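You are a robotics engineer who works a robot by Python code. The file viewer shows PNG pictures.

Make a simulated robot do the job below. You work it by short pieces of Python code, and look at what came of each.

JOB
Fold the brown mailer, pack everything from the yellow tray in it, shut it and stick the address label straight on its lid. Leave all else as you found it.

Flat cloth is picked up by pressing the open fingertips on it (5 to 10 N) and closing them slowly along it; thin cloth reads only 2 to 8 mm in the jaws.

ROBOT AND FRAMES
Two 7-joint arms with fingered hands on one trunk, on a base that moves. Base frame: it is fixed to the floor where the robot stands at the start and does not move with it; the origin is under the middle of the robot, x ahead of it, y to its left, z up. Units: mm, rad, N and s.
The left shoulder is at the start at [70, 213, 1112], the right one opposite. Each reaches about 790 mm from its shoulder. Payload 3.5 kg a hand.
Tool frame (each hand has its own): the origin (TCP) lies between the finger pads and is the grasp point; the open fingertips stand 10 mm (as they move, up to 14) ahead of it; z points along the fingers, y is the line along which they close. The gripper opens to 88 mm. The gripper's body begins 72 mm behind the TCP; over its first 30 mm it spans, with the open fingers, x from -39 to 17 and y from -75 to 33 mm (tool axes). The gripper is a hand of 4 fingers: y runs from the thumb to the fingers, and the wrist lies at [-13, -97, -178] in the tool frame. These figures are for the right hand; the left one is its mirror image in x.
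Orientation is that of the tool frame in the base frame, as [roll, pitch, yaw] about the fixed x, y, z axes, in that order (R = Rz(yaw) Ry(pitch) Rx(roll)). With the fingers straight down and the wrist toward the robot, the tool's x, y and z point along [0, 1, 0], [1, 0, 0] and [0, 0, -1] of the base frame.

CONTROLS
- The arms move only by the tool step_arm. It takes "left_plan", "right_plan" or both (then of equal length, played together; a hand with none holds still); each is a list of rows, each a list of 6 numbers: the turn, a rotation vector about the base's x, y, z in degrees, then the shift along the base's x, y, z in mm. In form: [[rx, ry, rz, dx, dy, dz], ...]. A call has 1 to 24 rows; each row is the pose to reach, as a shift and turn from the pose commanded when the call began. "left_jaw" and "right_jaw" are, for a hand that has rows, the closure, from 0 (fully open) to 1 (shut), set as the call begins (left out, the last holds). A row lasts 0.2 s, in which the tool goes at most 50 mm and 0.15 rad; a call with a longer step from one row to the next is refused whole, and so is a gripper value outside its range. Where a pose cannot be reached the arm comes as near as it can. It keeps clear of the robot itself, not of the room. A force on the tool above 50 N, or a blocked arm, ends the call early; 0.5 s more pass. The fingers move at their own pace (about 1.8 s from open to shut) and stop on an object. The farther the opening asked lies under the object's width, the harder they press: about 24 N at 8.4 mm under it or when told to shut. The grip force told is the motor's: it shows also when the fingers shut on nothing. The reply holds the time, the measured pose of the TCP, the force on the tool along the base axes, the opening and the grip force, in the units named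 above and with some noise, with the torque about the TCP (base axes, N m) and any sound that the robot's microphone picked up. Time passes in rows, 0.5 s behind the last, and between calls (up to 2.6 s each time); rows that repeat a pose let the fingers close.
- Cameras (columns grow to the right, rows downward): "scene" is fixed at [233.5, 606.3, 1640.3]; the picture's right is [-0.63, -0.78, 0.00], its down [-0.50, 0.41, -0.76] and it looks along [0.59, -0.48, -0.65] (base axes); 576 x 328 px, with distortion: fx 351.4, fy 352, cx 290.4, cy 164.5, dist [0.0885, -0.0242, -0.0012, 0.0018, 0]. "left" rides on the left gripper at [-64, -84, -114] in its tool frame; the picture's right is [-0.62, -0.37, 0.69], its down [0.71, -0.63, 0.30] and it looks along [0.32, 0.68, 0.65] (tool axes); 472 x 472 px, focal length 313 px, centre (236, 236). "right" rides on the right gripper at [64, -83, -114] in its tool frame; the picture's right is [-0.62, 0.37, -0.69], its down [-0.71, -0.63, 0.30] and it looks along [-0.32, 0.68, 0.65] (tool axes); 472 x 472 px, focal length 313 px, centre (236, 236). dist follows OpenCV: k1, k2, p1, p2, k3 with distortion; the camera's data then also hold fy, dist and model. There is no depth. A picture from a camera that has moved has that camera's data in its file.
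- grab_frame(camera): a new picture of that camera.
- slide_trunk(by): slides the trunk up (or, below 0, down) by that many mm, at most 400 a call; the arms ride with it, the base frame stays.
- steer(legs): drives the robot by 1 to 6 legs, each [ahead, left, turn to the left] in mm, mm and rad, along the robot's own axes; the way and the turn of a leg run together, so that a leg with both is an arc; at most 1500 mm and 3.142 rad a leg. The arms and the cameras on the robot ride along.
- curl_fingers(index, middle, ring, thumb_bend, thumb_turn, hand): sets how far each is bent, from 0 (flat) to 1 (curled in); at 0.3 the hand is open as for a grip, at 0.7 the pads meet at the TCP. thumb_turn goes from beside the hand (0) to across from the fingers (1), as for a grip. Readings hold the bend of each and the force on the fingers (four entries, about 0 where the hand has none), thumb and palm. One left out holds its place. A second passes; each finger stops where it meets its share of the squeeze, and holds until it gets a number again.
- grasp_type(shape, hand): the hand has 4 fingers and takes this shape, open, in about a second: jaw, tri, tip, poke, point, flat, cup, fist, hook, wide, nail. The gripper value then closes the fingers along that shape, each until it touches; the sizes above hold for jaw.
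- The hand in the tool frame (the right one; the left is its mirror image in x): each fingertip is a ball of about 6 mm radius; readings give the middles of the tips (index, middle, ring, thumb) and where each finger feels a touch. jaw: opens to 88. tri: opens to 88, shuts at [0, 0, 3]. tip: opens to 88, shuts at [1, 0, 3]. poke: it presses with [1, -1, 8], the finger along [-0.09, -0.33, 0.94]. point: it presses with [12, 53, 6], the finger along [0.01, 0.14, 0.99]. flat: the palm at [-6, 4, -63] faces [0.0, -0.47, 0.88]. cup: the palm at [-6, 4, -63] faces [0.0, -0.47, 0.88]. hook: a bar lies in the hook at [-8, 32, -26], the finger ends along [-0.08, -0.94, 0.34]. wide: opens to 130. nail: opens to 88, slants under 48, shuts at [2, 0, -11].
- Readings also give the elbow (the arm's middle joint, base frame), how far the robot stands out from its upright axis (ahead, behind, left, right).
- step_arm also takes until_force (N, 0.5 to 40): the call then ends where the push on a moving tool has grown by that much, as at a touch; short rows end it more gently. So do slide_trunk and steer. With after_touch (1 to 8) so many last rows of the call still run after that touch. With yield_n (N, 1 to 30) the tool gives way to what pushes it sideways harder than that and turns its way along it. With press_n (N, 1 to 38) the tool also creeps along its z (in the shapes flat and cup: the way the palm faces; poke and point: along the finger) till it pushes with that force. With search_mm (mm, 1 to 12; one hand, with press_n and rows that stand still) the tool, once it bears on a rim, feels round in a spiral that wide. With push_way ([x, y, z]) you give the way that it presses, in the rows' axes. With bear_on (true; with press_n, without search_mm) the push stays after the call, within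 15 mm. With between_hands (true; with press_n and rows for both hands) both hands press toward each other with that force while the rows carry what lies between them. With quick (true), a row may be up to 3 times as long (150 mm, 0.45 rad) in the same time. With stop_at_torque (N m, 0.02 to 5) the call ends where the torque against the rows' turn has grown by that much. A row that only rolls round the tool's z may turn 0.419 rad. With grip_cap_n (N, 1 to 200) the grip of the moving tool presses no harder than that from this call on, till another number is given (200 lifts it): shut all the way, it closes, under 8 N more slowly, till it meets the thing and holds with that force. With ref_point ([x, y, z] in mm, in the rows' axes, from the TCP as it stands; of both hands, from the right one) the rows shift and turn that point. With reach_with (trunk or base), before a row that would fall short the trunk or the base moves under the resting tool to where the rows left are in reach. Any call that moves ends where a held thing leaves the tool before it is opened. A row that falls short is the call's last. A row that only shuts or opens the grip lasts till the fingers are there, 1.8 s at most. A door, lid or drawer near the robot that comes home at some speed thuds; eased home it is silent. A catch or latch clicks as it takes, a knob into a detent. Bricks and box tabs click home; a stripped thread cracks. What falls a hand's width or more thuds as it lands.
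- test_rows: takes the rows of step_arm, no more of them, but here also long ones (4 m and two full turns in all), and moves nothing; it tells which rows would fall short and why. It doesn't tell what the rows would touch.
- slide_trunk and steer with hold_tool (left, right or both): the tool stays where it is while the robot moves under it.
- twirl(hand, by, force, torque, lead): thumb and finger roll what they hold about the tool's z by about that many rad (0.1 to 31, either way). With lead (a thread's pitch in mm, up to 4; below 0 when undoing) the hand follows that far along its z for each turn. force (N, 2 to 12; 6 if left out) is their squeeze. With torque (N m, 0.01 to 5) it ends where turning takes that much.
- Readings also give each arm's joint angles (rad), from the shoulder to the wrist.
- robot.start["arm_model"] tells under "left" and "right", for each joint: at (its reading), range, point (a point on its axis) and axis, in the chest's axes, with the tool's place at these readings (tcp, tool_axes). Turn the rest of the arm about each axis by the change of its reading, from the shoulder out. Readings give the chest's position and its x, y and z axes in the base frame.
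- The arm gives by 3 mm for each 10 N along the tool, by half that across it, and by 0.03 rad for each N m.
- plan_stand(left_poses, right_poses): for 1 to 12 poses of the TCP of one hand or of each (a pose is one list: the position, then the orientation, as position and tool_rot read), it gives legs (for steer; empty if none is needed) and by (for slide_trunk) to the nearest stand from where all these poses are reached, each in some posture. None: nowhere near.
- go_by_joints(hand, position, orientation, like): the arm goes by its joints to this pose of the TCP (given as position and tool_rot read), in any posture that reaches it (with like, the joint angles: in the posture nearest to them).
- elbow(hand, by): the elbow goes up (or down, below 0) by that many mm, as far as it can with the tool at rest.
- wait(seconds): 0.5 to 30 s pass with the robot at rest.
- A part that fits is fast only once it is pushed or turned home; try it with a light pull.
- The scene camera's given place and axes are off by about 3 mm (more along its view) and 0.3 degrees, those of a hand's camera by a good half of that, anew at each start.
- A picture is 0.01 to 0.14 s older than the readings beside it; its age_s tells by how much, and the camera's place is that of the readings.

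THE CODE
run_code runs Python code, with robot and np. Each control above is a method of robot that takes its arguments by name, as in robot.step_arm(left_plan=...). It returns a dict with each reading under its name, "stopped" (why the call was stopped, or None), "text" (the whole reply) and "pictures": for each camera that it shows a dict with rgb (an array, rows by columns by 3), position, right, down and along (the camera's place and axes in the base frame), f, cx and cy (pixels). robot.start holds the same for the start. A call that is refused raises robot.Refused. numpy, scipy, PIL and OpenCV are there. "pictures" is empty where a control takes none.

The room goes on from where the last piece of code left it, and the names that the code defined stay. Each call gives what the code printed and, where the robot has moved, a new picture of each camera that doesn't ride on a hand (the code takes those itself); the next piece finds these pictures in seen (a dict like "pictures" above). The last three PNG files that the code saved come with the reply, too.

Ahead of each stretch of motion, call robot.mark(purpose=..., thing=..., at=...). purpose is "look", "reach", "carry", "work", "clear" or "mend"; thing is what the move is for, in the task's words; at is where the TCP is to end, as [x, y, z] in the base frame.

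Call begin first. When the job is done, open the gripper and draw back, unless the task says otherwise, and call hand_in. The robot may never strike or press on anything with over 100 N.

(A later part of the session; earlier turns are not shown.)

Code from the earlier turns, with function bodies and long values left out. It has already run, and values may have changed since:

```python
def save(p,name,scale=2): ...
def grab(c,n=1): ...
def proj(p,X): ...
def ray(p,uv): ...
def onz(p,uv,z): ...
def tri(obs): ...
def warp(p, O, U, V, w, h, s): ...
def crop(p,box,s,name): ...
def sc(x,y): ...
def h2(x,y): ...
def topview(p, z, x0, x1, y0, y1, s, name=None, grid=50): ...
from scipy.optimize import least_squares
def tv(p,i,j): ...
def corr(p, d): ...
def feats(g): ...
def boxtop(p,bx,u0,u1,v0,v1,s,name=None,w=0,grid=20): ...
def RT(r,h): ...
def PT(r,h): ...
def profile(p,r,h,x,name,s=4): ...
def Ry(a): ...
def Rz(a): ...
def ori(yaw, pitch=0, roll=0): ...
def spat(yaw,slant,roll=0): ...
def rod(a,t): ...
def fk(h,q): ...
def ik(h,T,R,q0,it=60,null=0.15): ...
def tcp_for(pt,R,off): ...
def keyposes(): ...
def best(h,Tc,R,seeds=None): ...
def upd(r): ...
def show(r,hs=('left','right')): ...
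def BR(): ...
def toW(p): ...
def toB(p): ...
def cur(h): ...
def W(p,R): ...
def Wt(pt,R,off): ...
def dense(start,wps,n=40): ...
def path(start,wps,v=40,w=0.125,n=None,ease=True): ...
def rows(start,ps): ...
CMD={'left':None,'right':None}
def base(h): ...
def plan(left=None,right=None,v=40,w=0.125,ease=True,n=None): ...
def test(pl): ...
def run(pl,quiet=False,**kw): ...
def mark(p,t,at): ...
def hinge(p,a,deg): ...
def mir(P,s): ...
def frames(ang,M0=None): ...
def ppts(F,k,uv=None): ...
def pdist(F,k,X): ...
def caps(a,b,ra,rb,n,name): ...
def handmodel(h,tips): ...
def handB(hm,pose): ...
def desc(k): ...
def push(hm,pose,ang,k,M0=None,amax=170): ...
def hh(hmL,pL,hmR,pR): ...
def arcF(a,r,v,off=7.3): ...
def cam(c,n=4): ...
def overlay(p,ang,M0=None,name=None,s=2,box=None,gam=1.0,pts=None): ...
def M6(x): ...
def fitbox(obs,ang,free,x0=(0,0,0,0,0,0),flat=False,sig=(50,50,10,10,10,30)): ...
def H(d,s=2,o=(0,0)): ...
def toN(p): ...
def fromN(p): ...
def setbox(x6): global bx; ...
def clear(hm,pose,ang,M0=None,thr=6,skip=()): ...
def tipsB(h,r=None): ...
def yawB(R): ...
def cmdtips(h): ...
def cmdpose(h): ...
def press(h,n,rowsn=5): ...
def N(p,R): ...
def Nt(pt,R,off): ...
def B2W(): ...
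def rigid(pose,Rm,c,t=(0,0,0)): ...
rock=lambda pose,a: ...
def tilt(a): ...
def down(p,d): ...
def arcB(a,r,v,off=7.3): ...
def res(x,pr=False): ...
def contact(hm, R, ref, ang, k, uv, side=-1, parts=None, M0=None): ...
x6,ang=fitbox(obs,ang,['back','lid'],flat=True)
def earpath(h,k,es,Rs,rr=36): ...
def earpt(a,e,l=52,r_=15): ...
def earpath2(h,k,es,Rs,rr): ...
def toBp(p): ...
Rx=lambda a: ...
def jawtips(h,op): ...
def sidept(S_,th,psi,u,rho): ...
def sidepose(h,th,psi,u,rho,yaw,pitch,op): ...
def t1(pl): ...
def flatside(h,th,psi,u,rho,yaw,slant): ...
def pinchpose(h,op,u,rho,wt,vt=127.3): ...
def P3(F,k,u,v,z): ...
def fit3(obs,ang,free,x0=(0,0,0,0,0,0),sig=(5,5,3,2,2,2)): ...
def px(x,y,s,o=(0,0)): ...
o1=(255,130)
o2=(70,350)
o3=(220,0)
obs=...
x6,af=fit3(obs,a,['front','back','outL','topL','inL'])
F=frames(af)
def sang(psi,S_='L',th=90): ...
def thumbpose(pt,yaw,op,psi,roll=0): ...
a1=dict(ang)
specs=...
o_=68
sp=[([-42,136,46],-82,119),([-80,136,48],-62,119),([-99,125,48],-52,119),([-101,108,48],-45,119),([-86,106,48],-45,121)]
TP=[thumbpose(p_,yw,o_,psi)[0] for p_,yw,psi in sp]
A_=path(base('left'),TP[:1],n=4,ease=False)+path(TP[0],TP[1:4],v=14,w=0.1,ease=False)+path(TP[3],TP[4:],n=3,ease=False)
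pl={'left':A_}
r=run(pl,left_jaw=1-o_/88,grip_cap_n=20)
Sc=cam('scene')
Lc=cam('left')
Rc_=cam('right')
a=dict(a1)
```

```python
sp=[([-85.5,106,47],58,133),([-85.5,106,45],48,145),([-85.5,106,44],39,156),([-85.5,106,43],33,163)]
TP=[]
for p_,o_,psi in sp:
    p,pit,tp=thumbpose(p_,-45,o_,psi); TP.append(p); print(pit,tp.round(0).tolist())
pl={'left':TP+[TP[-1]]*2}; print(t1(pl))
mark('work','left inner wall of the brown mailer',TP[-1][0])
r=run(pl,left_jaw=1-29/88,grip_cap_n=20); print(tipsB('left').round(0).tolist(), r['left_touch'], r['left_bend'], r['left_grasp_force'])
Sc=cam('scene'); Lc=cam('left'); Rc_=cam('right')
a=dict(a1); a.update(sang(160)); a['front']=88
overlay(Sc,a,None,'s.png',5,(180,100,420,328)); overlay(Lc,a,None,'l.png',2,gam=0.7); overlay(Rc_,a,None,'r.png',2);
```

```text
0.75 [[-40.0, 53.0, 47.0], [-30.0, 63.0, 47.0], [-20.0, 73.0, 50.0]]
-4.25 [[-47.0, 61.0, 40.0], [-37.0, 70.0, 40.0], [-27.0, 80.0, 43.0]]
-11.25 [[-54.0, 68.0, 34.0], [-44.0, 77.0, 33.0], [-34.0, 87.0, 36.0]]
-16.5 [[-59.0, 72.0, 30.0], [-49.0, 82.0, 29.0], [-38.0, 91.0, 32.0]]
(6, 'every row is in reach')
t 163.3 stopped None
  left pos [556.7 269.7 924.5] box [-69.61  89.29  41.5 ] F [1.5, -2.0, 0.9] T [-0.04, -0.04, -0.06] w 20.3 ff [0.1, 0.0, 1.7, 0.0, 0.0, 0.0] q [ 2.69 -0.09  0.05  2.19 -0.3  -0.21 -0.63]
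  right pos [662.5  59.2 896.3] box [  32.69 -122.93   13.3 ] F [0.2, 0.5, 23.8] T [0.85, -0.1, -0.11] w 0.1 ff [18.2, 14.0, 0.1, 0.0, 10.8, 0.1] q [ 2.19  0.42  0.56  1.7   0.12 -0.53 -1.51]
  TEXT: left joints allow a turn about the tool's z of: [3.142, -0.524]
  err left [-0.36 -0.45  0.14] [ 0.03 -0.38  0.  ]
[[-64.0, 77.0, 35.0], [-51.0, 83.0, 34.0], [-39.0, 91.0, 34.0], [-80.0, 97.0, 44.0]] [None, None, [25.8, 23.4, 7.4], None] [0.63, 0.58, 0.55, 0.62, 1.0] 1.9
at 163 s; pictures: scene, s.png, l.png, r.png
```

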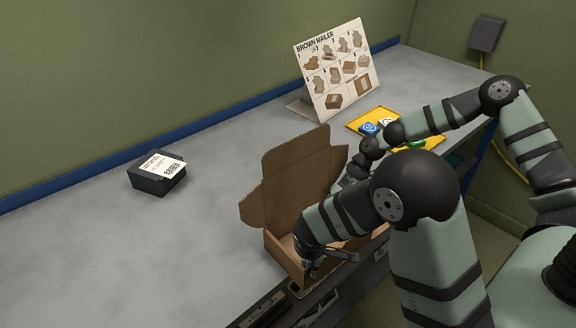

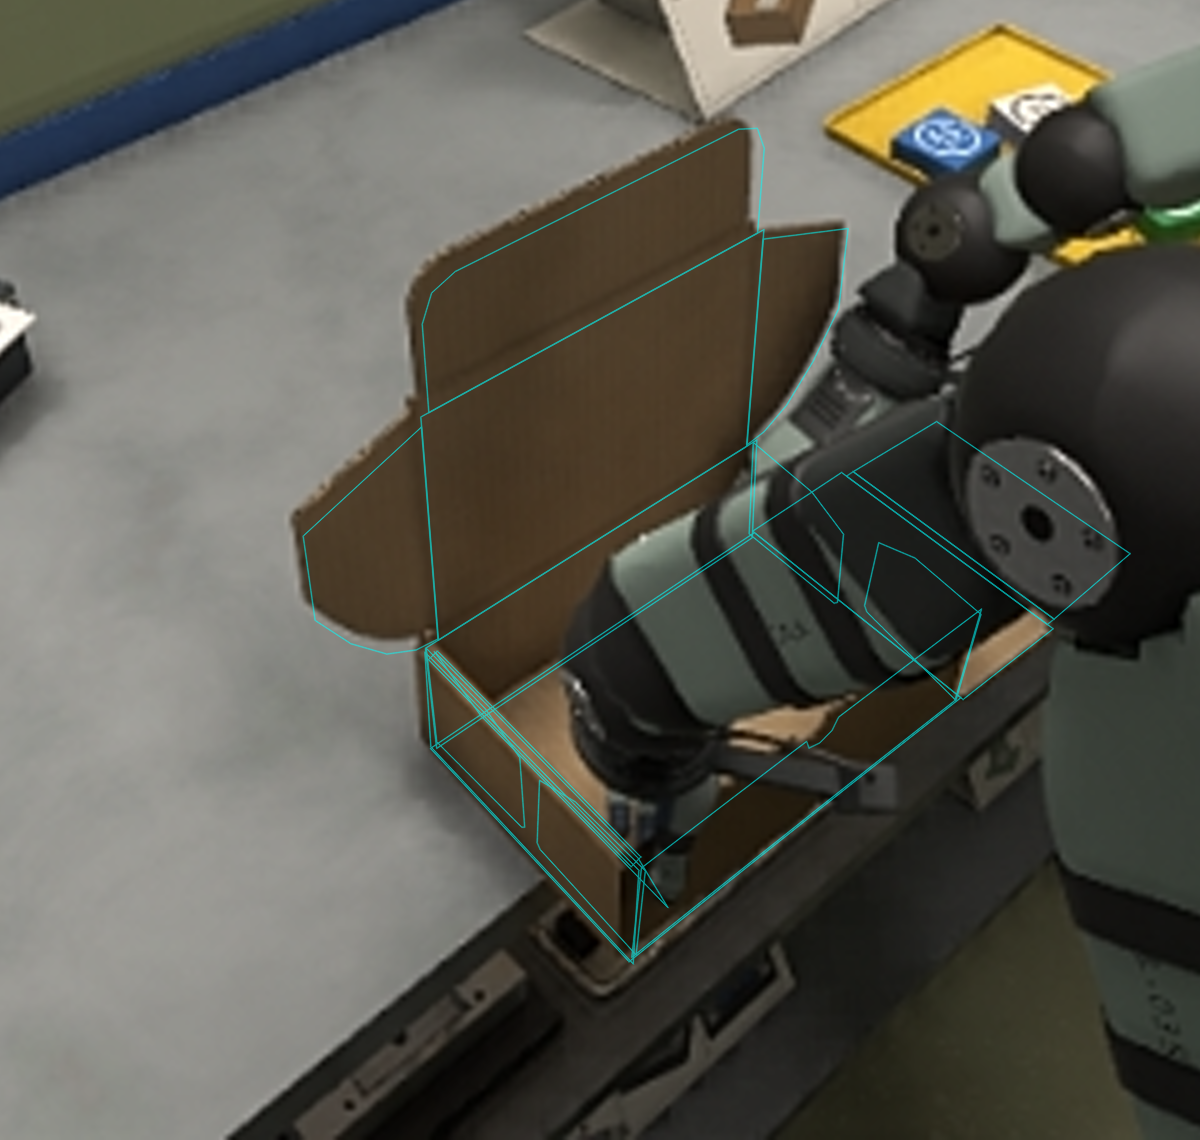

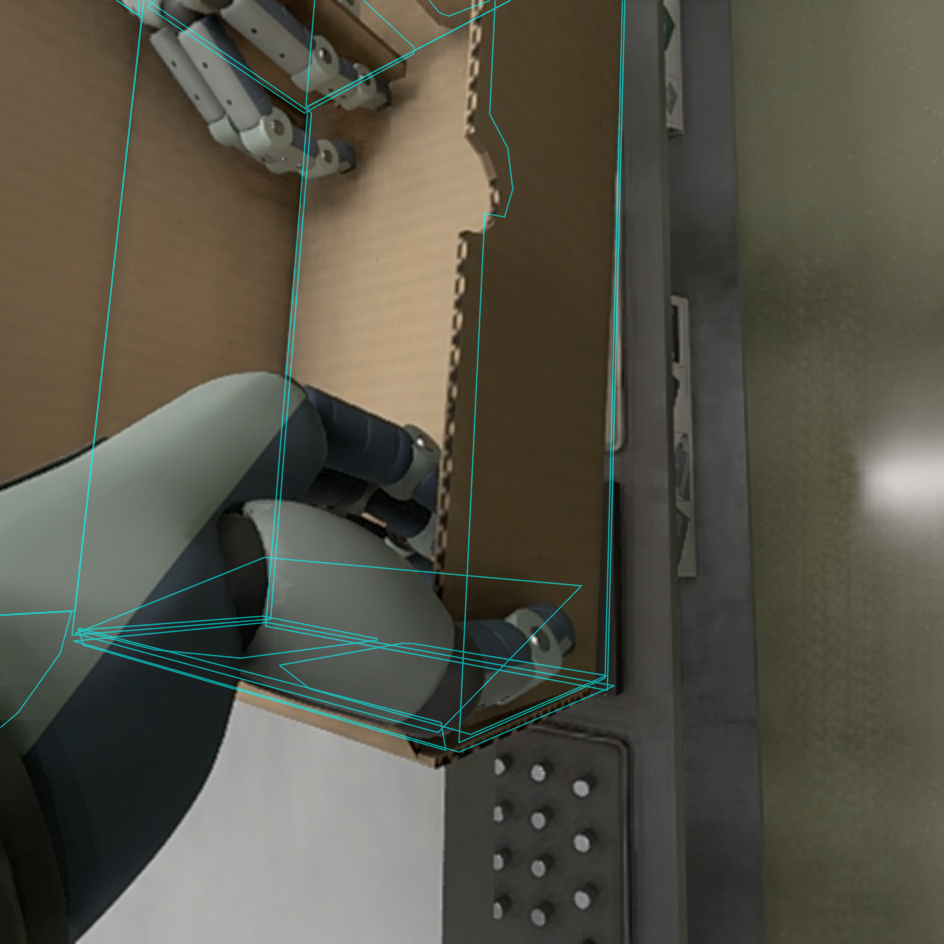

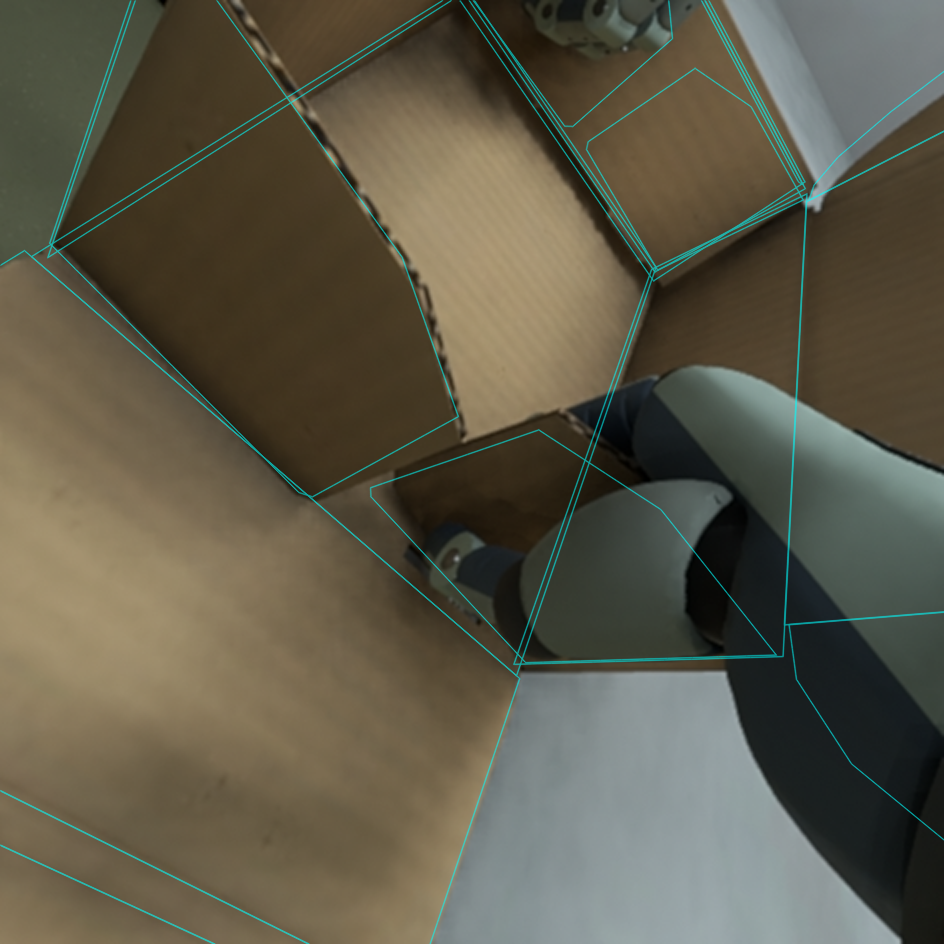

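```python
b=base('left'); d=BR()@np.array([0,1.,0])
pl={'left':[(b[0]+d*s+BR()@np.array([-0.1*s,0,0]),b[1]) for s in (4,8,12,16)]}
r=run(pl,until_force=6); print(tipsB('left').round(0).tolist(), r['left_touch'], r['left_bend'], r['left_grasp_force'])
Sc=cam('scene'); Lc=cam('left',6); Rc_=cam('right',6)
a=dict(a1); a.update(sang(178)); a['front']=90
overlay(Sc,a,None,'s.png',5,(180,100,420,328)); overlay(Lc,a,None,'l.png',2,gam=0.7); overlay(Rc_,None,None,'r.png',5,(200,0,440,170),gam=0.7);
```

```text
t 163.9 stopped stopped in row 1 (left hand): the held thing left the tool; the commanded pose is now the measured one
  left pos [555.6 268.2 924.7] box [-70.73  87.81  41.7 ] F [0.3, -2.0, 0.8] T [-0.05, -0.01, -0.06] w 30.2 ff [0.0, 0.1, 1.7, 0.0, 0.0, 0.1] q [ 2.69 -0.09  0.05  2.18 -0.3  -0.21 -0.62]
  right pos [662.7  61.3 895.6] box [  32.93 -120.83   12.6 ] F [0.8, 0.7, 24.5] T [0.88, -0.09, -0.13] w 0.1 ff [18.4, 13.5, 0.0, 0.0, 10.8, 0.0] q [ 2.19  0.42  0.56  1.7   0.12 -0.53 -1.51]
  TEXT: left joints allow a turn about the tool's z of: [3.142, -0.524] | stopped in row 1 (left hand): the held thing left the tool; the commanded pose is now the measured one
  err left [  0.12 -17.94   0.34] [ 0.03 -0.38 -0.06]
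[[-61.0, 71.0, 33.0], [-51.0, 80.0, 33.0], [-40.0, 90.0, 36.0], [-85.0, 103.0, 46.0]] [None, None, [26.0, 20.5, 6.9], None] [0.57, 0.57, 0.56, 0.56, 1.0] 0.1
at 164 s; pictures: scene, s.png, l.png, r.png
```

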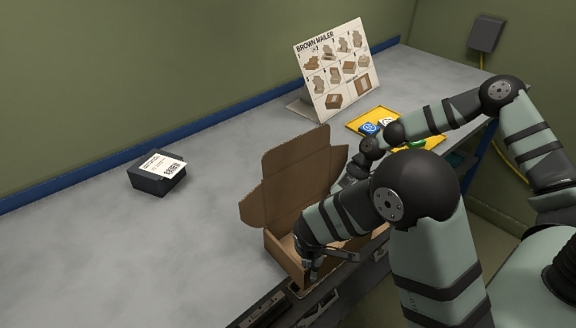

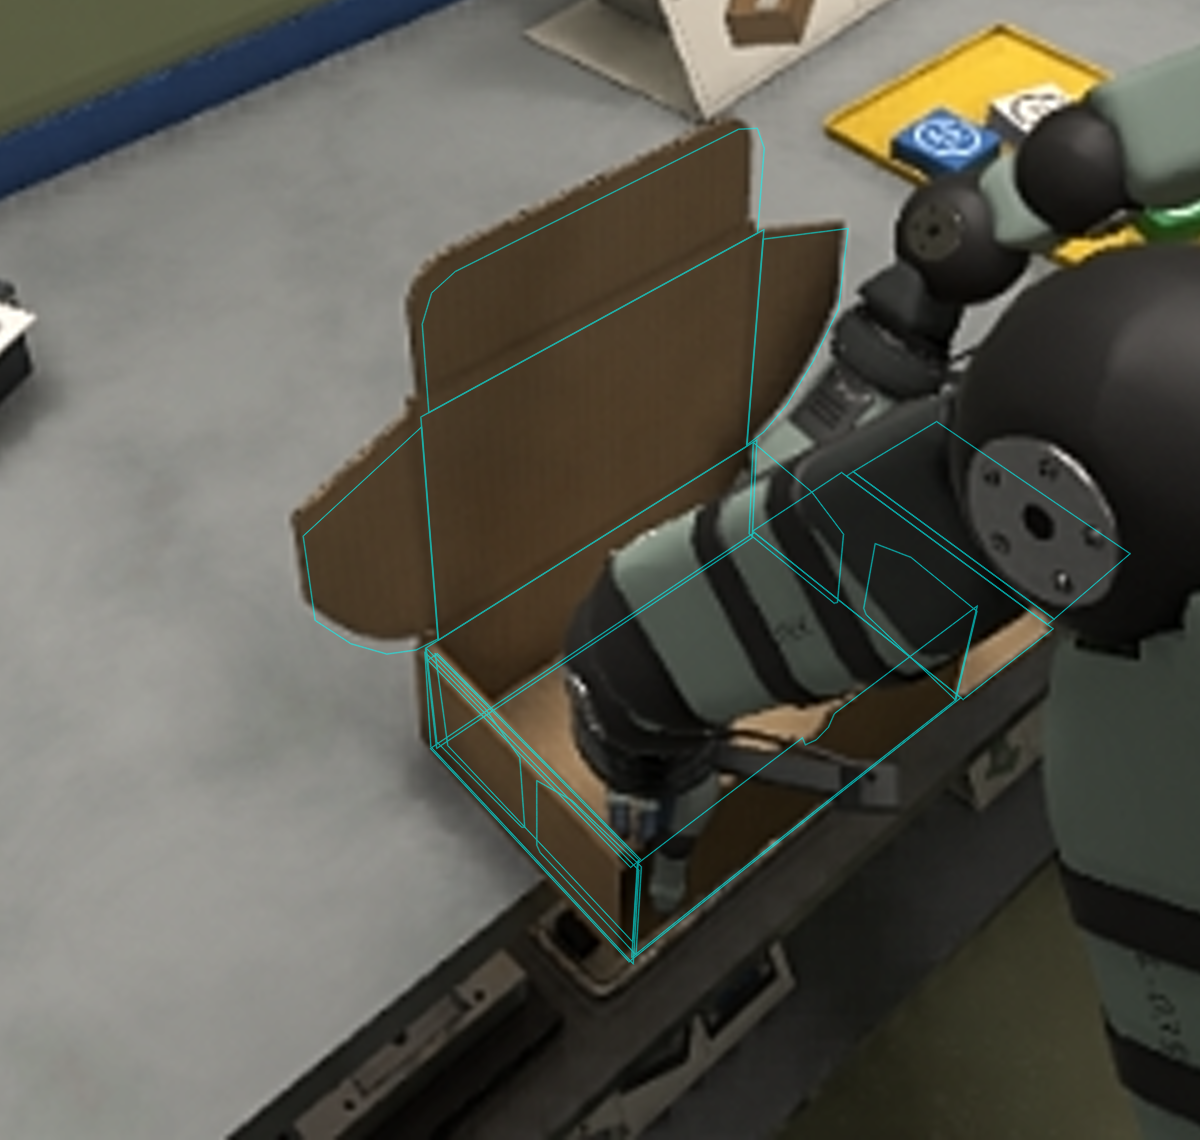

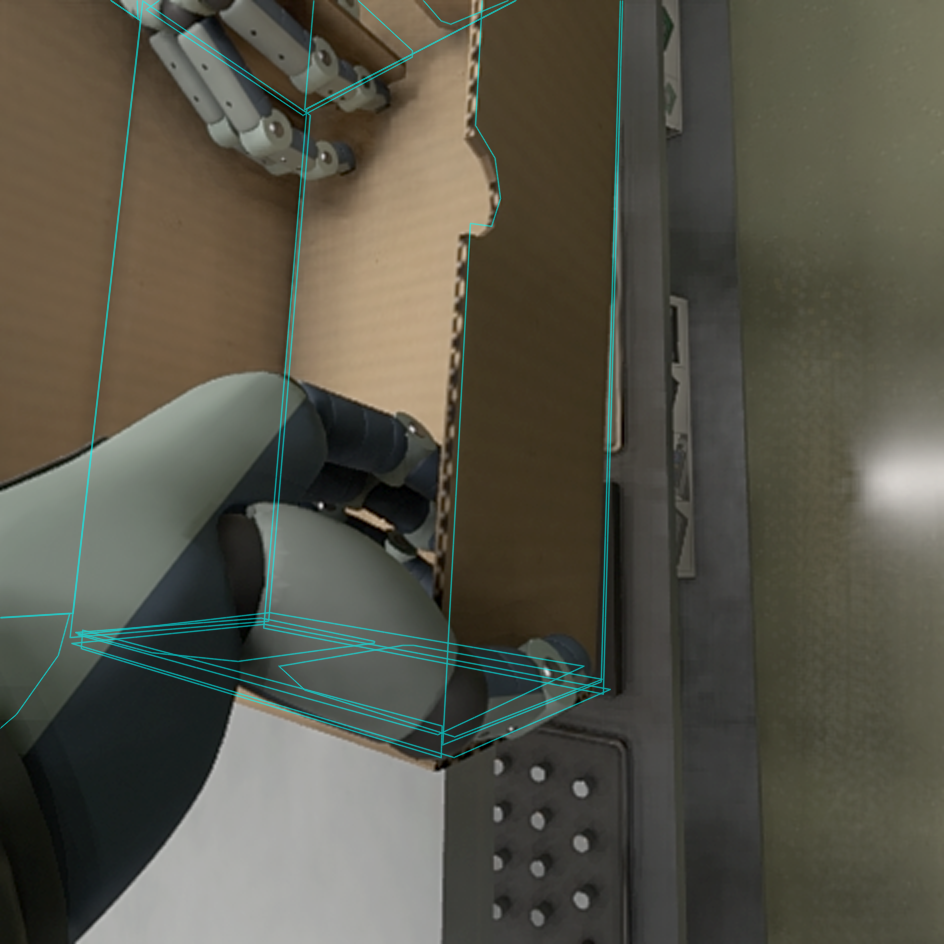

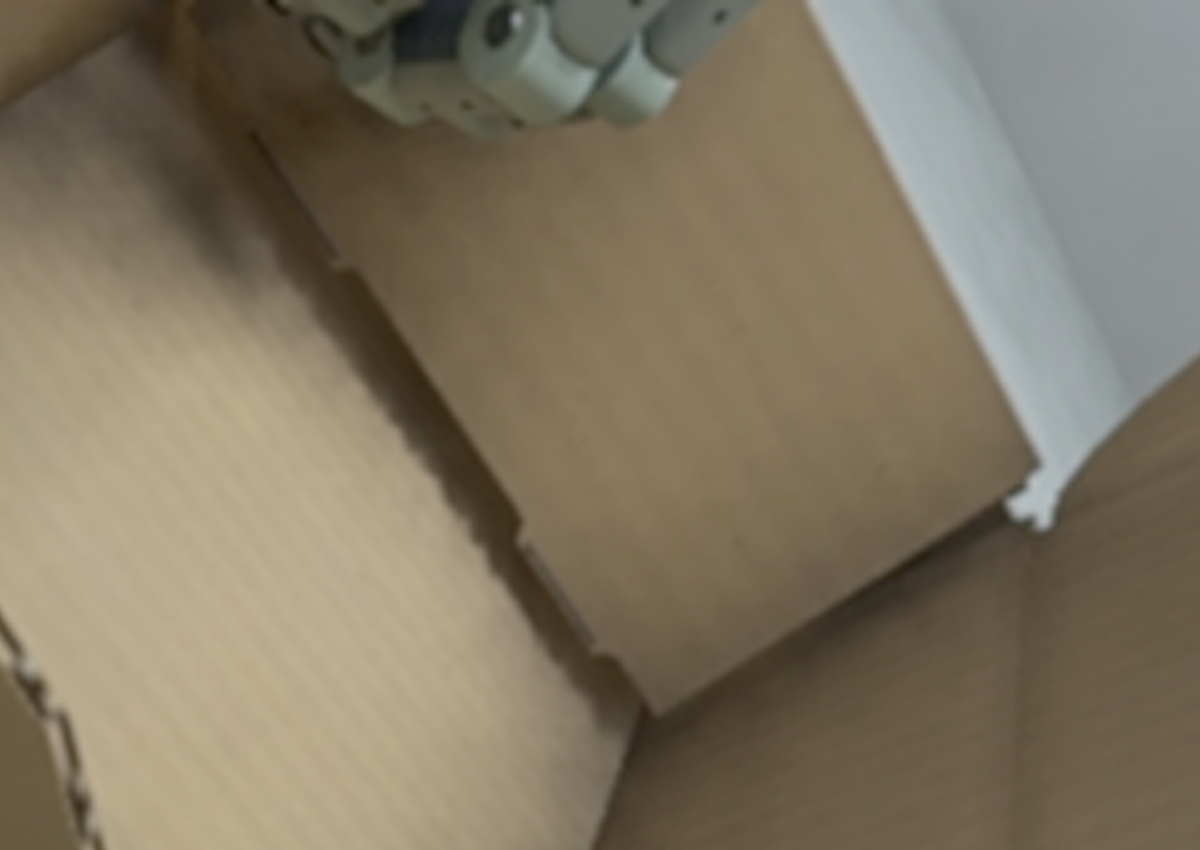

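```python
b=base('left'); d=BR()@np.array([0,1.,0])
pl={'left':[(b[0]+d*s,b[1]) for s in (5,10,14,18,21)]}
r=run(pl,until_force=6); print(tipsB('left').round(0).tolist(), r['left_touch'], r['left_bend'], r['left_grasp_force'])
Sc=cam('scene'); Lc=cam('left',6); Rc_=cam('right',6)
a=dict(a1); a.update(sang(178)); a['front']=90
overlay(Sc,a,None,'s.png',5,(180,100,420,328)); overlay(Lc,a,None,'l.png',2,gam=0.7); overlay(Rc_,None,None,'r.png',5,(200,0,440,170),gam=0.7);
```

```text
t 165.4 stopped None
  left pos [556.1 287.5 925.1] box [-69.91 107.1   42.1 ] F [-0.2, -6.9, -0.3] T [-0.06, 0.02, -0.23] w 30.9 ff [0.0, 0.1, 7.2, 0.0, 0.1, 0.0] q [ 2.69 -0.05 -0.    2.19 -0.32 -0.23 -0.7 ]
  right pos [662.7  61.2 895.6] box [  32.92 -120.93   12.6 ] F [0.5, 2.4, 22.9] T [0.86, -0.06, -0.13] w 0.1 ff [18.3, 13.0, 0.1, 0.1, 9.9, 0.0] q [ 2.19  0.42  0.56  1.7   0.12 -0.53 -1.51]
  TEXT: left joints allow a turn about the tool's z of: [2.967, -0.524]
  err left [ 0.82 -1.71  0.4 ] [-0.28  0.12 -0.46]
[[-60.0, 90.0, 33.0], [-50.0, 99.0, 34.0], [-38.0, 107.0, 35.0], [-84.0, 122.0, 46.0]] [None, None, [24.9, 22.2, 4.3], None] [0.57, 0.57, 0.55, 0.56, 1.0] 0.0
at 165 s; pictures: scene, s.png, l.png, r.png
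```

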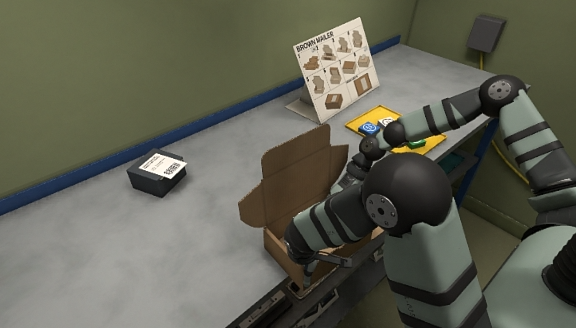

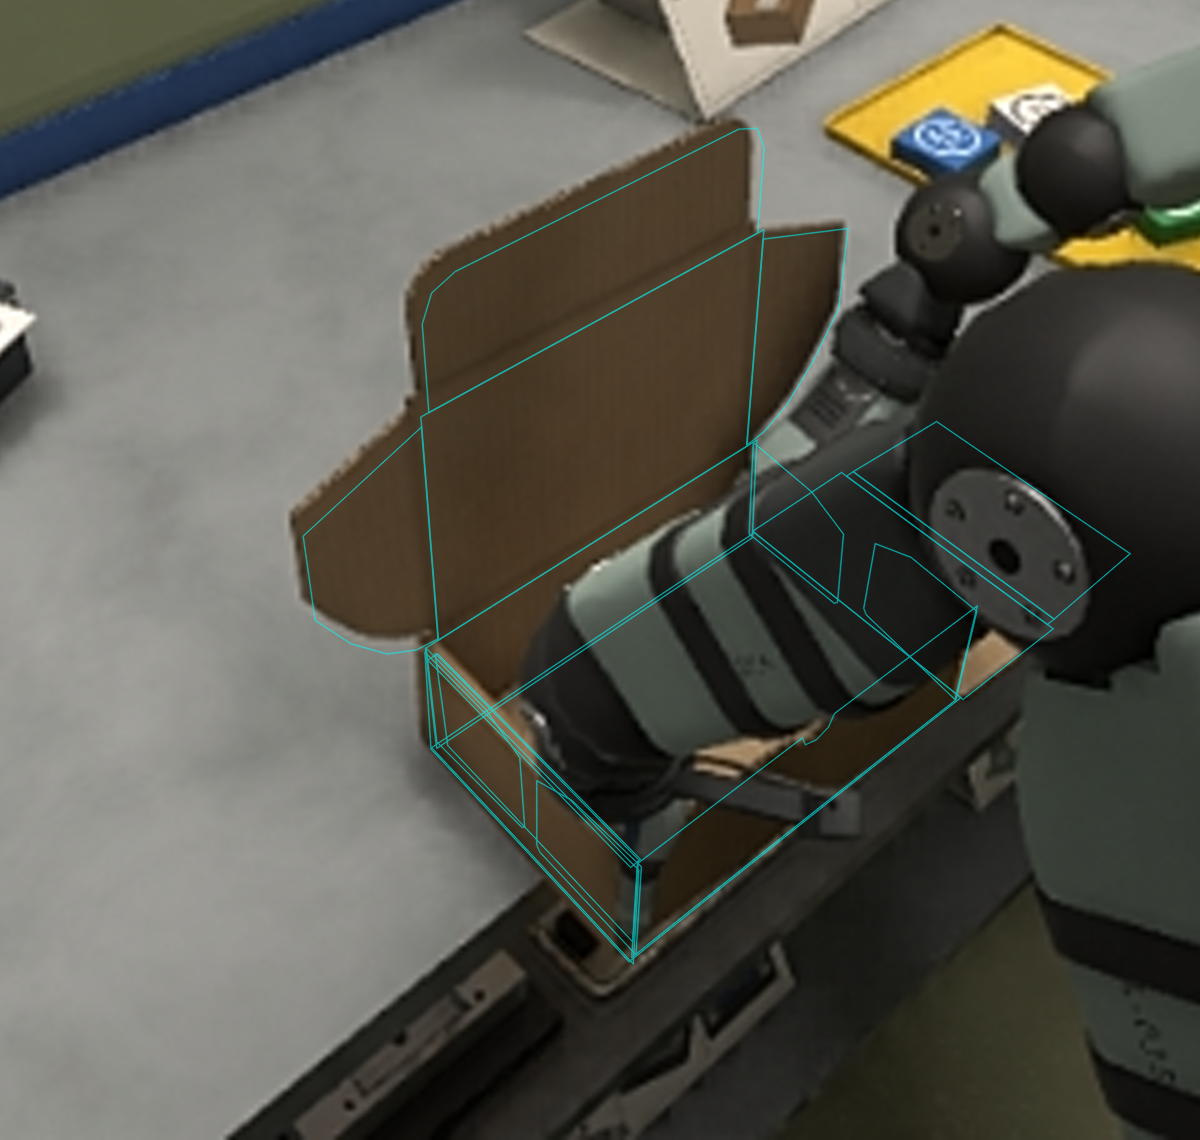

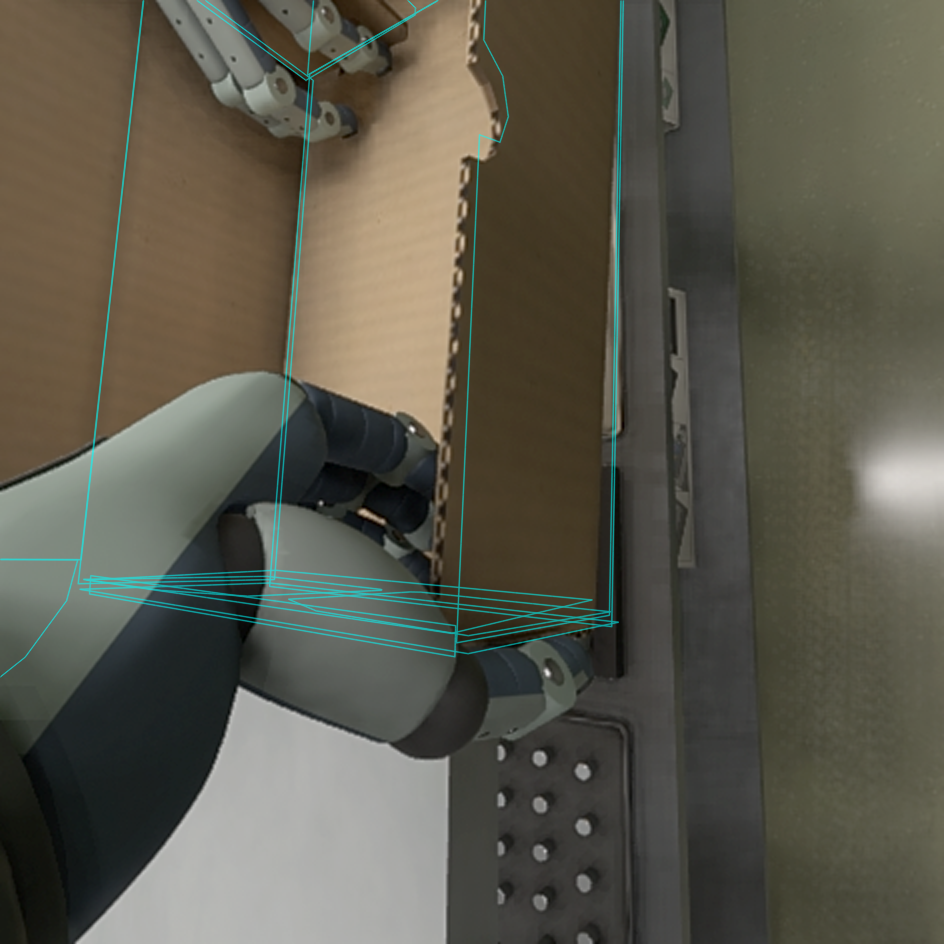

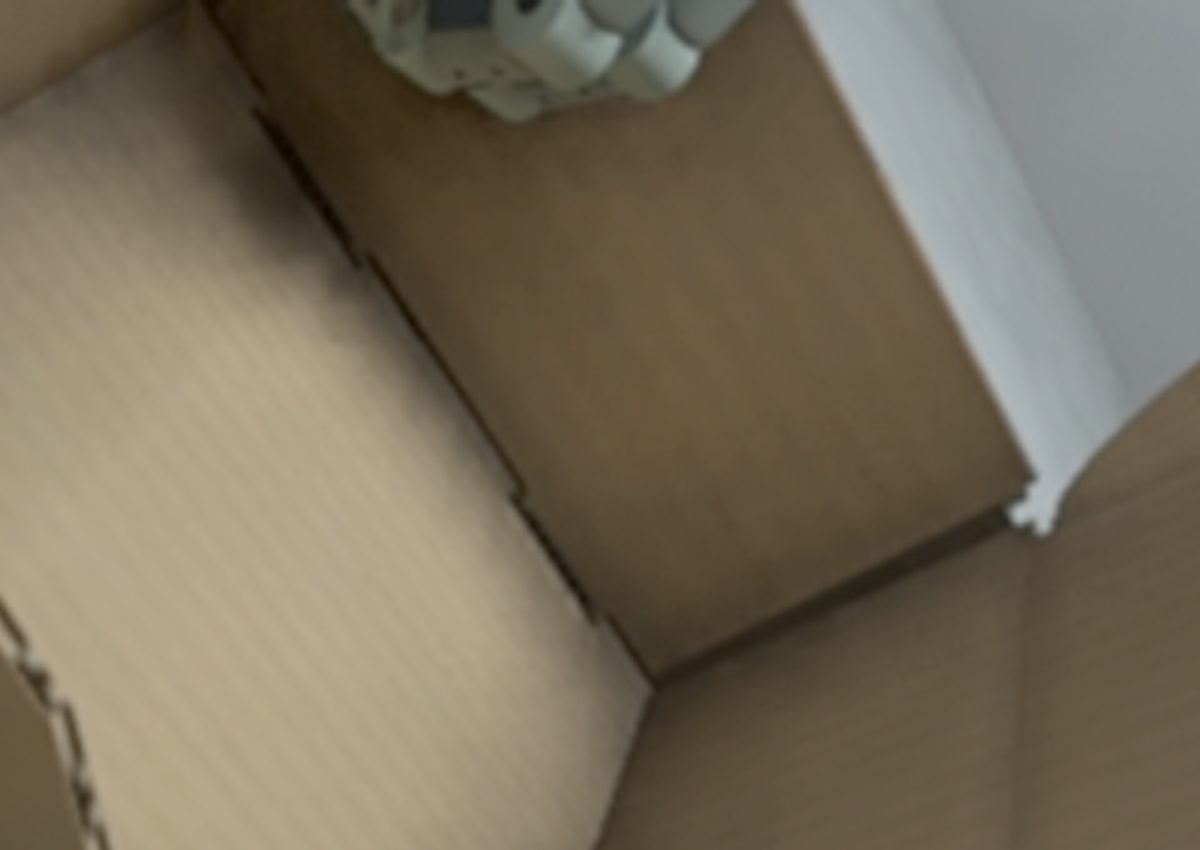

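```python
print(r['text']); print([k for k in r if 'sound' in k or 'heard' in k])
Rc_=cam('right',12); overlay(Rc_,None,None,'r.png',9,(235,10,345,150),gam=0.6);
o3=(200,0)
obs=[(Rc_,('inL',71.1,272.2,-2.6),px(655,680,5,o3)),(Rc_,('inL',74.1,199.6,-2.6),px(1035,478,5,o3)),(Rc_,('base',76.57,-116,0),px(521,674,2)),(Rc_,('base',-76.57,-116,0),px(42,258,2)),(Rc_,('back',152.15,107.2,0),px(1040,533,5,o3)),
     (Rc_,('base',-76,112,0),px(200,-5,5,o3)),(Lc,('front',-152.15,10.9,-2.6),px(470,157,2)),(Lc,('front',-152.15,-10.9,-2.6),px(478,62,2)),(Lc,('front',-76.6,115,-2.6),px(597,625,2)),(Sc,('dustL',269.5,173.3,0),px(290,522,5,(180,100))),(Sc,('dustR',269.5,-173.3,0),px(846,222,5,(180,100))),(Sc,('outL',78,118,-2.6),px(421,738,5,(180,100)))]
a=dict(a1); a.update(sang(178)); a['front']=90
x6,af=fit3(obs,a,['front','back','outL','lid'],sig=(10,10,1,.5,.5,4))
overlay(Sc,af,M6(x6),'s.png',5,(180,100,420,328));
```

```text
clock: 165.4
left_position: [556.1, 287.5, 925.1]
left_tool_rot: [-2.86, 0.0, 0.793]
left_ft_force: [-0.2, -6.9, -0.3]
left_wrist_torque: [-0.06, 0.02, -0.23]
left_gripper_width: 30.9
left_grasp_force: 0.0
left_shape: jaw
left_bend: [0.57, 0.57, 0.55, 0.56, 1.0]
left_finger forces: [0.0, 0.1, 7.2, 0.0, 0.1, 0.0]
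left_fingertips: [[-5.2, 20.7, 3.2], [8.9, 21.0, 2.7], [22.9, 23.6, 0.6], [0.4, -21.0, 1.5]]
left_touch: [-, -, [24.9, 22.2, 4.3], -]
left_joint angles: [2.688, -0.051, -0.002, 2.187, -0.318, -0.23, -0.696]
left_elbow: [369.4, 333.5, 1365.7]
right_position: [662.7, 61.2, 895.6]
right_tool_rot: [-3.093, 0.01, 3.072]
right_ft_force: [0.5, 2.4, 22.9]
right_still pressing with: 23
right_wrist_torque: [0.86, -0.06, -0.13]
right_gripper_width: 0.1
right_grasp_force: 20.7
right_shape: fingers
right_bend: [0.56, 0.37, 0.38, 0.8, 1.0]
right_finger forces: [18.3, 13.0, 0.1, 0.1, 9.9, 0.0]
right_fingertips: [[7.6, 18.9, 5.3], [-8.2, 42.4, 3.7], [-23.2, 42.5, -0.3], [4.1, 7.7, -2.5]]
right_touch: [[9.6, 18.7, 9.5], [-6.7, 44.9, 10.1], -, [4.5, 11.8, -3.4]]
right_joint angles: [2.192, 0.424, 0.565, 1.695, 0.12, -0.529, -1.508]
right_elbow: [481.9, -178.4, 1251.9]
left joints allow a turn about the tool's z of: [2.967, -0.524]
trunk travel left (down, up): [-675.0, 165.0]
robot x, y, heading: [153.8, 120.7, 0.057]
stands out: [543.0, 265.0, 267.0, 396.0]
chest position: [155.8, 120.3, 1112.7]
chest axes: [[0.9982, 0.0606, -0.0003], [-0.0606, 0.9982, 0.0012], [0.0004, -0.0012, 1.0]]
[]
   ('inL', 71.1, 272.2, -2.6) [-0.7  0.9]
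   ('inL', 74.1, 199.6, -2.6) [-1.1 -0.4]
   ('base', 76.57, -116, 0) [-0.5 -1.2]
   ('base', -76.57, -116, 0) [ 6.2 -0.8]
   ('back', 152.15, 107.2, 0) [ 0.8 -0.3]
   ('base', -76, 112, 0) [-4.3  3.6]
   ('front', -152.15, 10.9, -2.6) [ 0.1 -1. ]
   ('front', -152.15, -10.9, -2.6) [-0.5 -0.2]
   ('front', -76.6, 115, -2.6) [-0.1 -0.4]
   ('dustL', 269.5, 173.3, 0) [ 0.4 -1.5]
   ('dustR', 269.5, -173.3, 0) [0.1 0.6]
   ('outL', 78, 118, -2.6) [-0.4 -0. ]
pose [ 3.92  1.46 -0.49  0.62 -1.13 -1.32] {'front': 92.5, 'back': 85.2, 'lid': 0.7, 'beR': 93, 'feR': 84, 'beL': 90, 'feL': 90, 'outL': 87.2, 'topL': 88, 'inL': 90}
at 165 s; pictures: r.png, s.png
```

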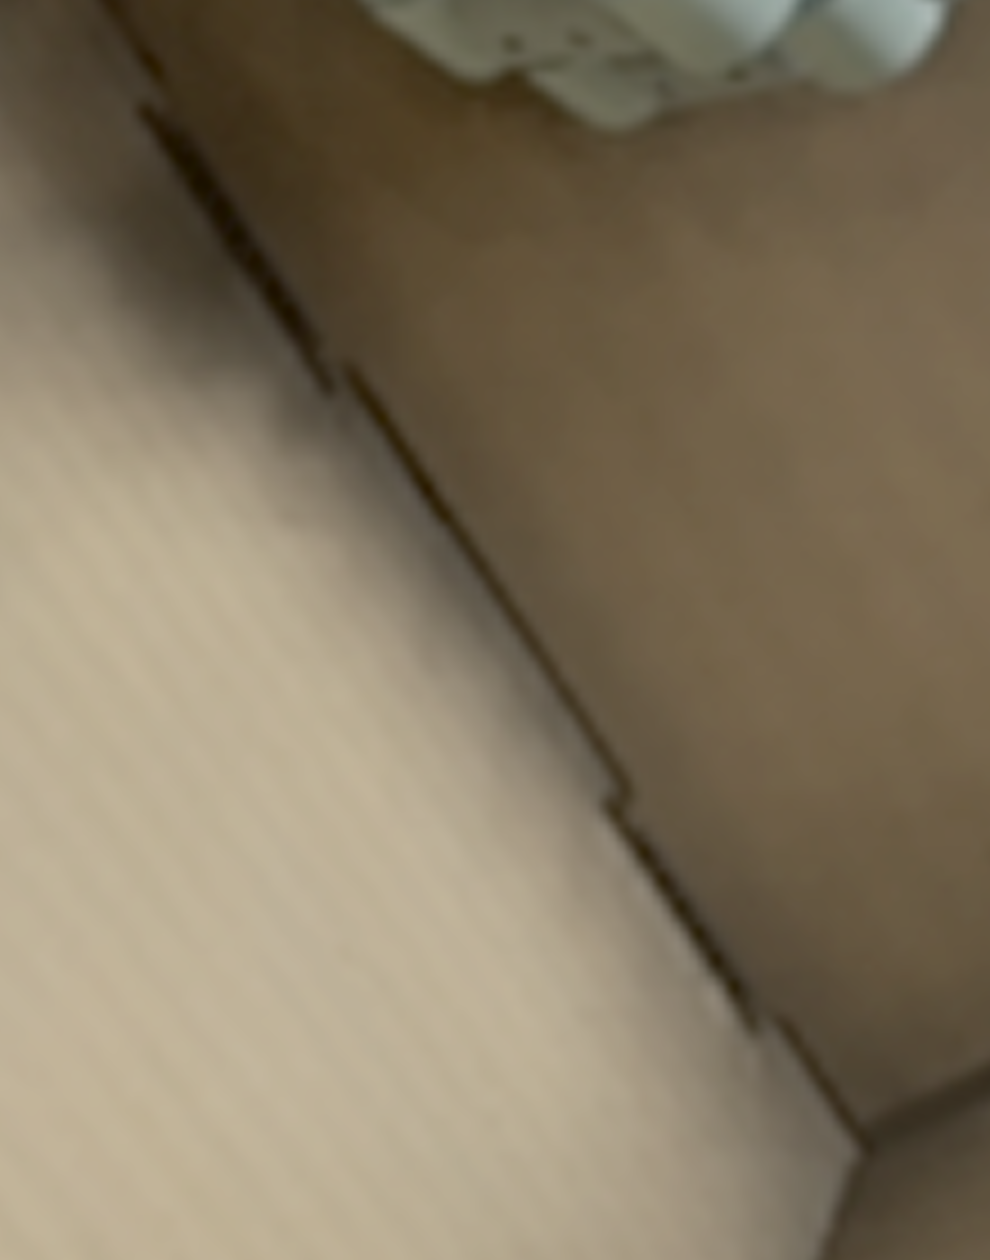

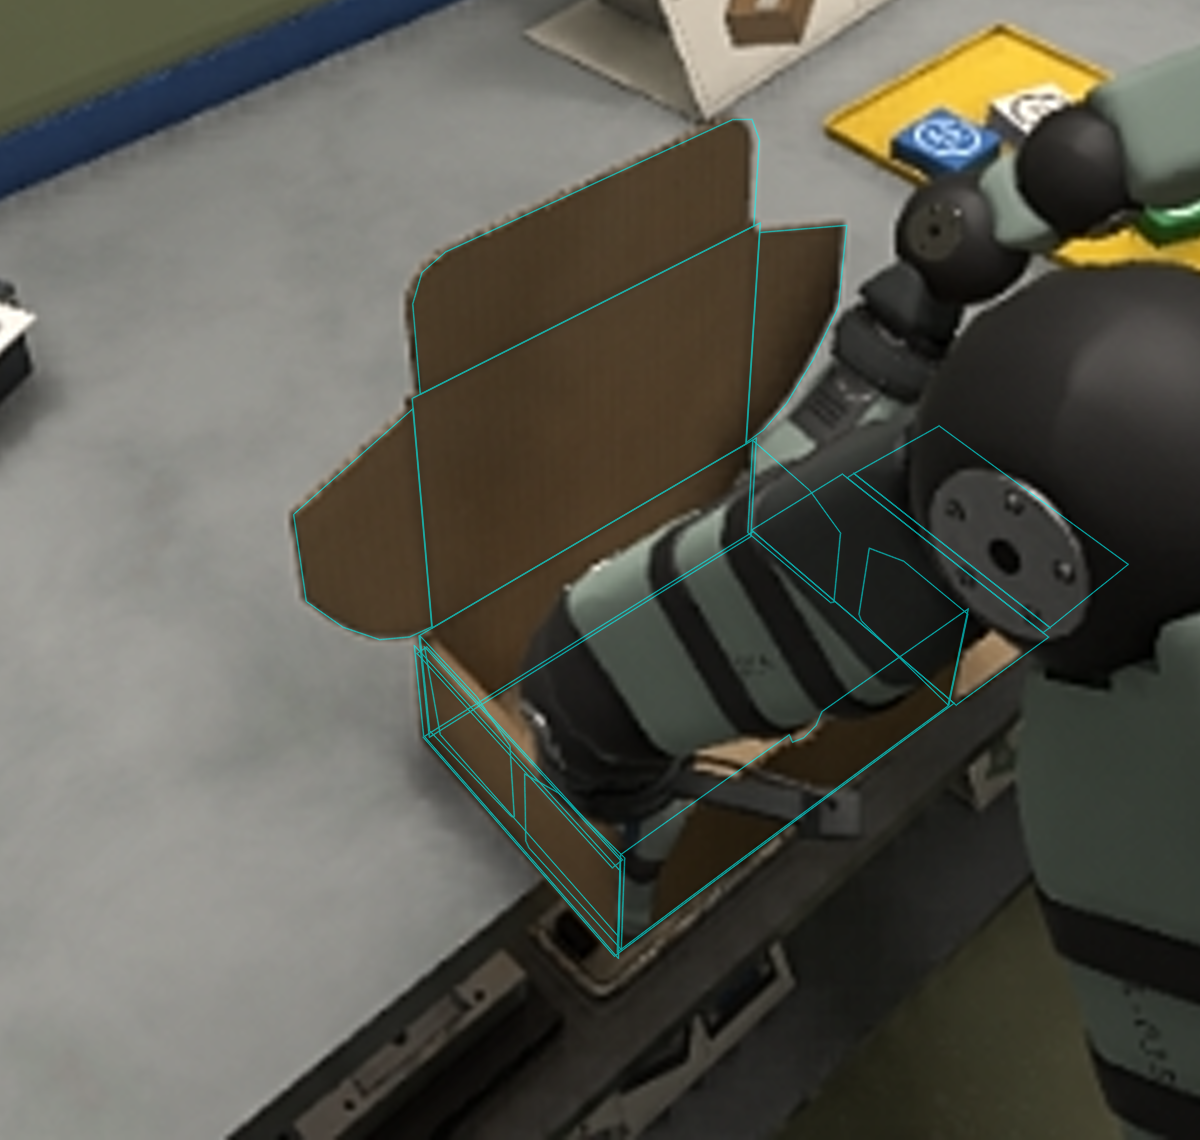

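```python
setbox(x6); CMD['left']=None
print(tipsB('left').round(1).tolist())
tj=jawtips('left',30); rg=tipsB('left')[2]
W1=[Wt([rg[0]+8,104.3,35],ori(-60,-10),tj[2]),Wt([rg[0]+22,104,36],ori(-77,-4),tj[2]),Wt([rg[0]+34,103.6,37],ori(-90,0),tj[2])]
a=dict(ang); a.update(front=90,back=85.5,feL=90,beL=90,outL=88,topL=90,inL=90)
pl=plan(left=W1,v=14,w=0.13,ease=False)
for p in pl['left']: print(clear(handmodel('left',tj),p,a,thr=5))
print(t1(pl))
mark('work','left inner wall tabs of the brown mailer',W1[-1][0])
r=run(pl); print(tipsB('left').round(0).tolist(), r['left_touch'])
if r['stopped'] is None:
    pe=W([toB(W1[-1][0])[0],115.3,36],ori(-90,0)); pl={'left':path(base('left'),[pe],n=2,ease=False)+[pe]*3}
    r=run(pl,left_jaw=1.0,grip_cap_n=200); print(tipsB('left').round(1).tolist(), r['left_touch'], r['left_bend'], r['left_grasp_force'])
Sc=cam('scene'); Lc=cam('left',6); Rc_=cam('right',8)
overlay(Lc,a,None,'l.png',2,gam=0.7); overlay(Rc_,None,None,'r.png',7,(235,0,425,150),gam=0.6);
```

```text
blank in bench frame [-76.13  32.05   0.  ] -3.561903825939523
[[-66.3, 86.9, 33.3], [-56.1, 96.8, 33.7], [-44.1, 104.6, 35.0], [-90.7, 118.6, 46.5]]
['front:index 4@(-110,89)', 'feL:ring 2@(-112,149)', 'outL:thumb 3@(-86,162)', 'inL:ring 0@(-42,240)']
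['front:thumb1 4@(-157,125)', 'feL:ring 3@(-113,154)', 'outL:thumb -1@(-84,188)', 'topL:thumb1 3@(-86,190)', 'inL:ring 1@(-38,240)']
['feL:ring 4@(-113,158)', 'outL:thumb1 0@(-79,198)', 'topL:thumb1 2@(-79,188)', 'inL:ring 2@(-33,239)']
['feL:ring 4@(-113,164)', 'outL:thumb1 5@(-71,205)', 'topL:thumb1 5@(-71,181)', 'inL:ring 2@(-28,239)']
['feL:ring 4@(-114,169)', 'inL:ring 2@(-22,238)']
['feL:ring 4@(-114,175)', 'inL:ring 2@(-16,238)']
['feL:index 4@(-112,154)', 'inL:index 2@(-38,240)']
(7, 'every row is in reach')
t 167.3 stopped None
  left pos [600.2 312.9 921.7] box [-32.31 129.6   38.7 ] F [-1.5, -2.2, 0.5] T [0.0, -0.01, -0.09] w 30.8 ff [0.0, 0.2, 2.3, 0.0, 0.0, 0.1] q [ 2.42  0.24 -0.1   1.8  -0.67 -0.67 -1.44]
  right pos [662.6  61.  894.7] box [  31.71 -121.89   11.7 ] F [2.8, 2.0, 22.6] T [0.85, -0.04, -0.22] w 0.1 ff [19.3, 11.3, 0.0, 0.1, 9.0, 0.0] q [ 2.19  0.42  0.56  1.7   0.12 -0.53 -1.51]
  TEXT: left joints allow a turn about the tool's z of: [1.92, -1.92]
  err left [ 0.84  5.   -1.11] [0.02 0.06 0.77]
[[-37.0, 109.0, 35.0], [-23.0, 109.0, 36.0], [-9.0, 110.0, 39.0], [-32.0, 151.0, 37.0]] [None, None, [23.4, 16.8, -0.1], None]
t 168.9 stopped None
  left pos [601.2 303.9 918.6] box [-31.25 120.61  35.6 ] F [0.4, 0.5, 0.7] T [-0.01, -0.03, -0.01] w 23.4 ff [1.4, 0.5, 0.0, 0.0, 2.1, 0.0] q [ 2.41  0.22 -0.08  1.81 -0.66 -0.65 -1.43]
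  right pos [662.6  61.  894.7] box [  31.71 -121.89   11.7 ] F [1.6, 1.4, 23.1] T [0.85, -0.08, -0.19] w 0.1 ff [18.7, 12.0, 0.0, 0.0, 9.5, 0.0] q [ 2.19  0.42  0.56  1.7   0.12 -0.53 -1.51]
  TEXT: left joints allow a turn about the tool's z of: [1.92, -1.745]
  err left [ 1.9   5.31 -0.4 ] [0.09 0.06 0.77]
[[-36.7, 102.0, 32.5], [-22.1, 99.7, 32.9], [-8.3, 99.2, 35.3], [-32.6, 132.9, 33.8]] [[-5.4, 15.6, 5.0], None, None, [-0.6, -6.5, 1.8]] [0.58, 0.56, 0.56, 0.63, 1.0] 23.8
at 169 s; pictures: scene, l.png, r.png
```

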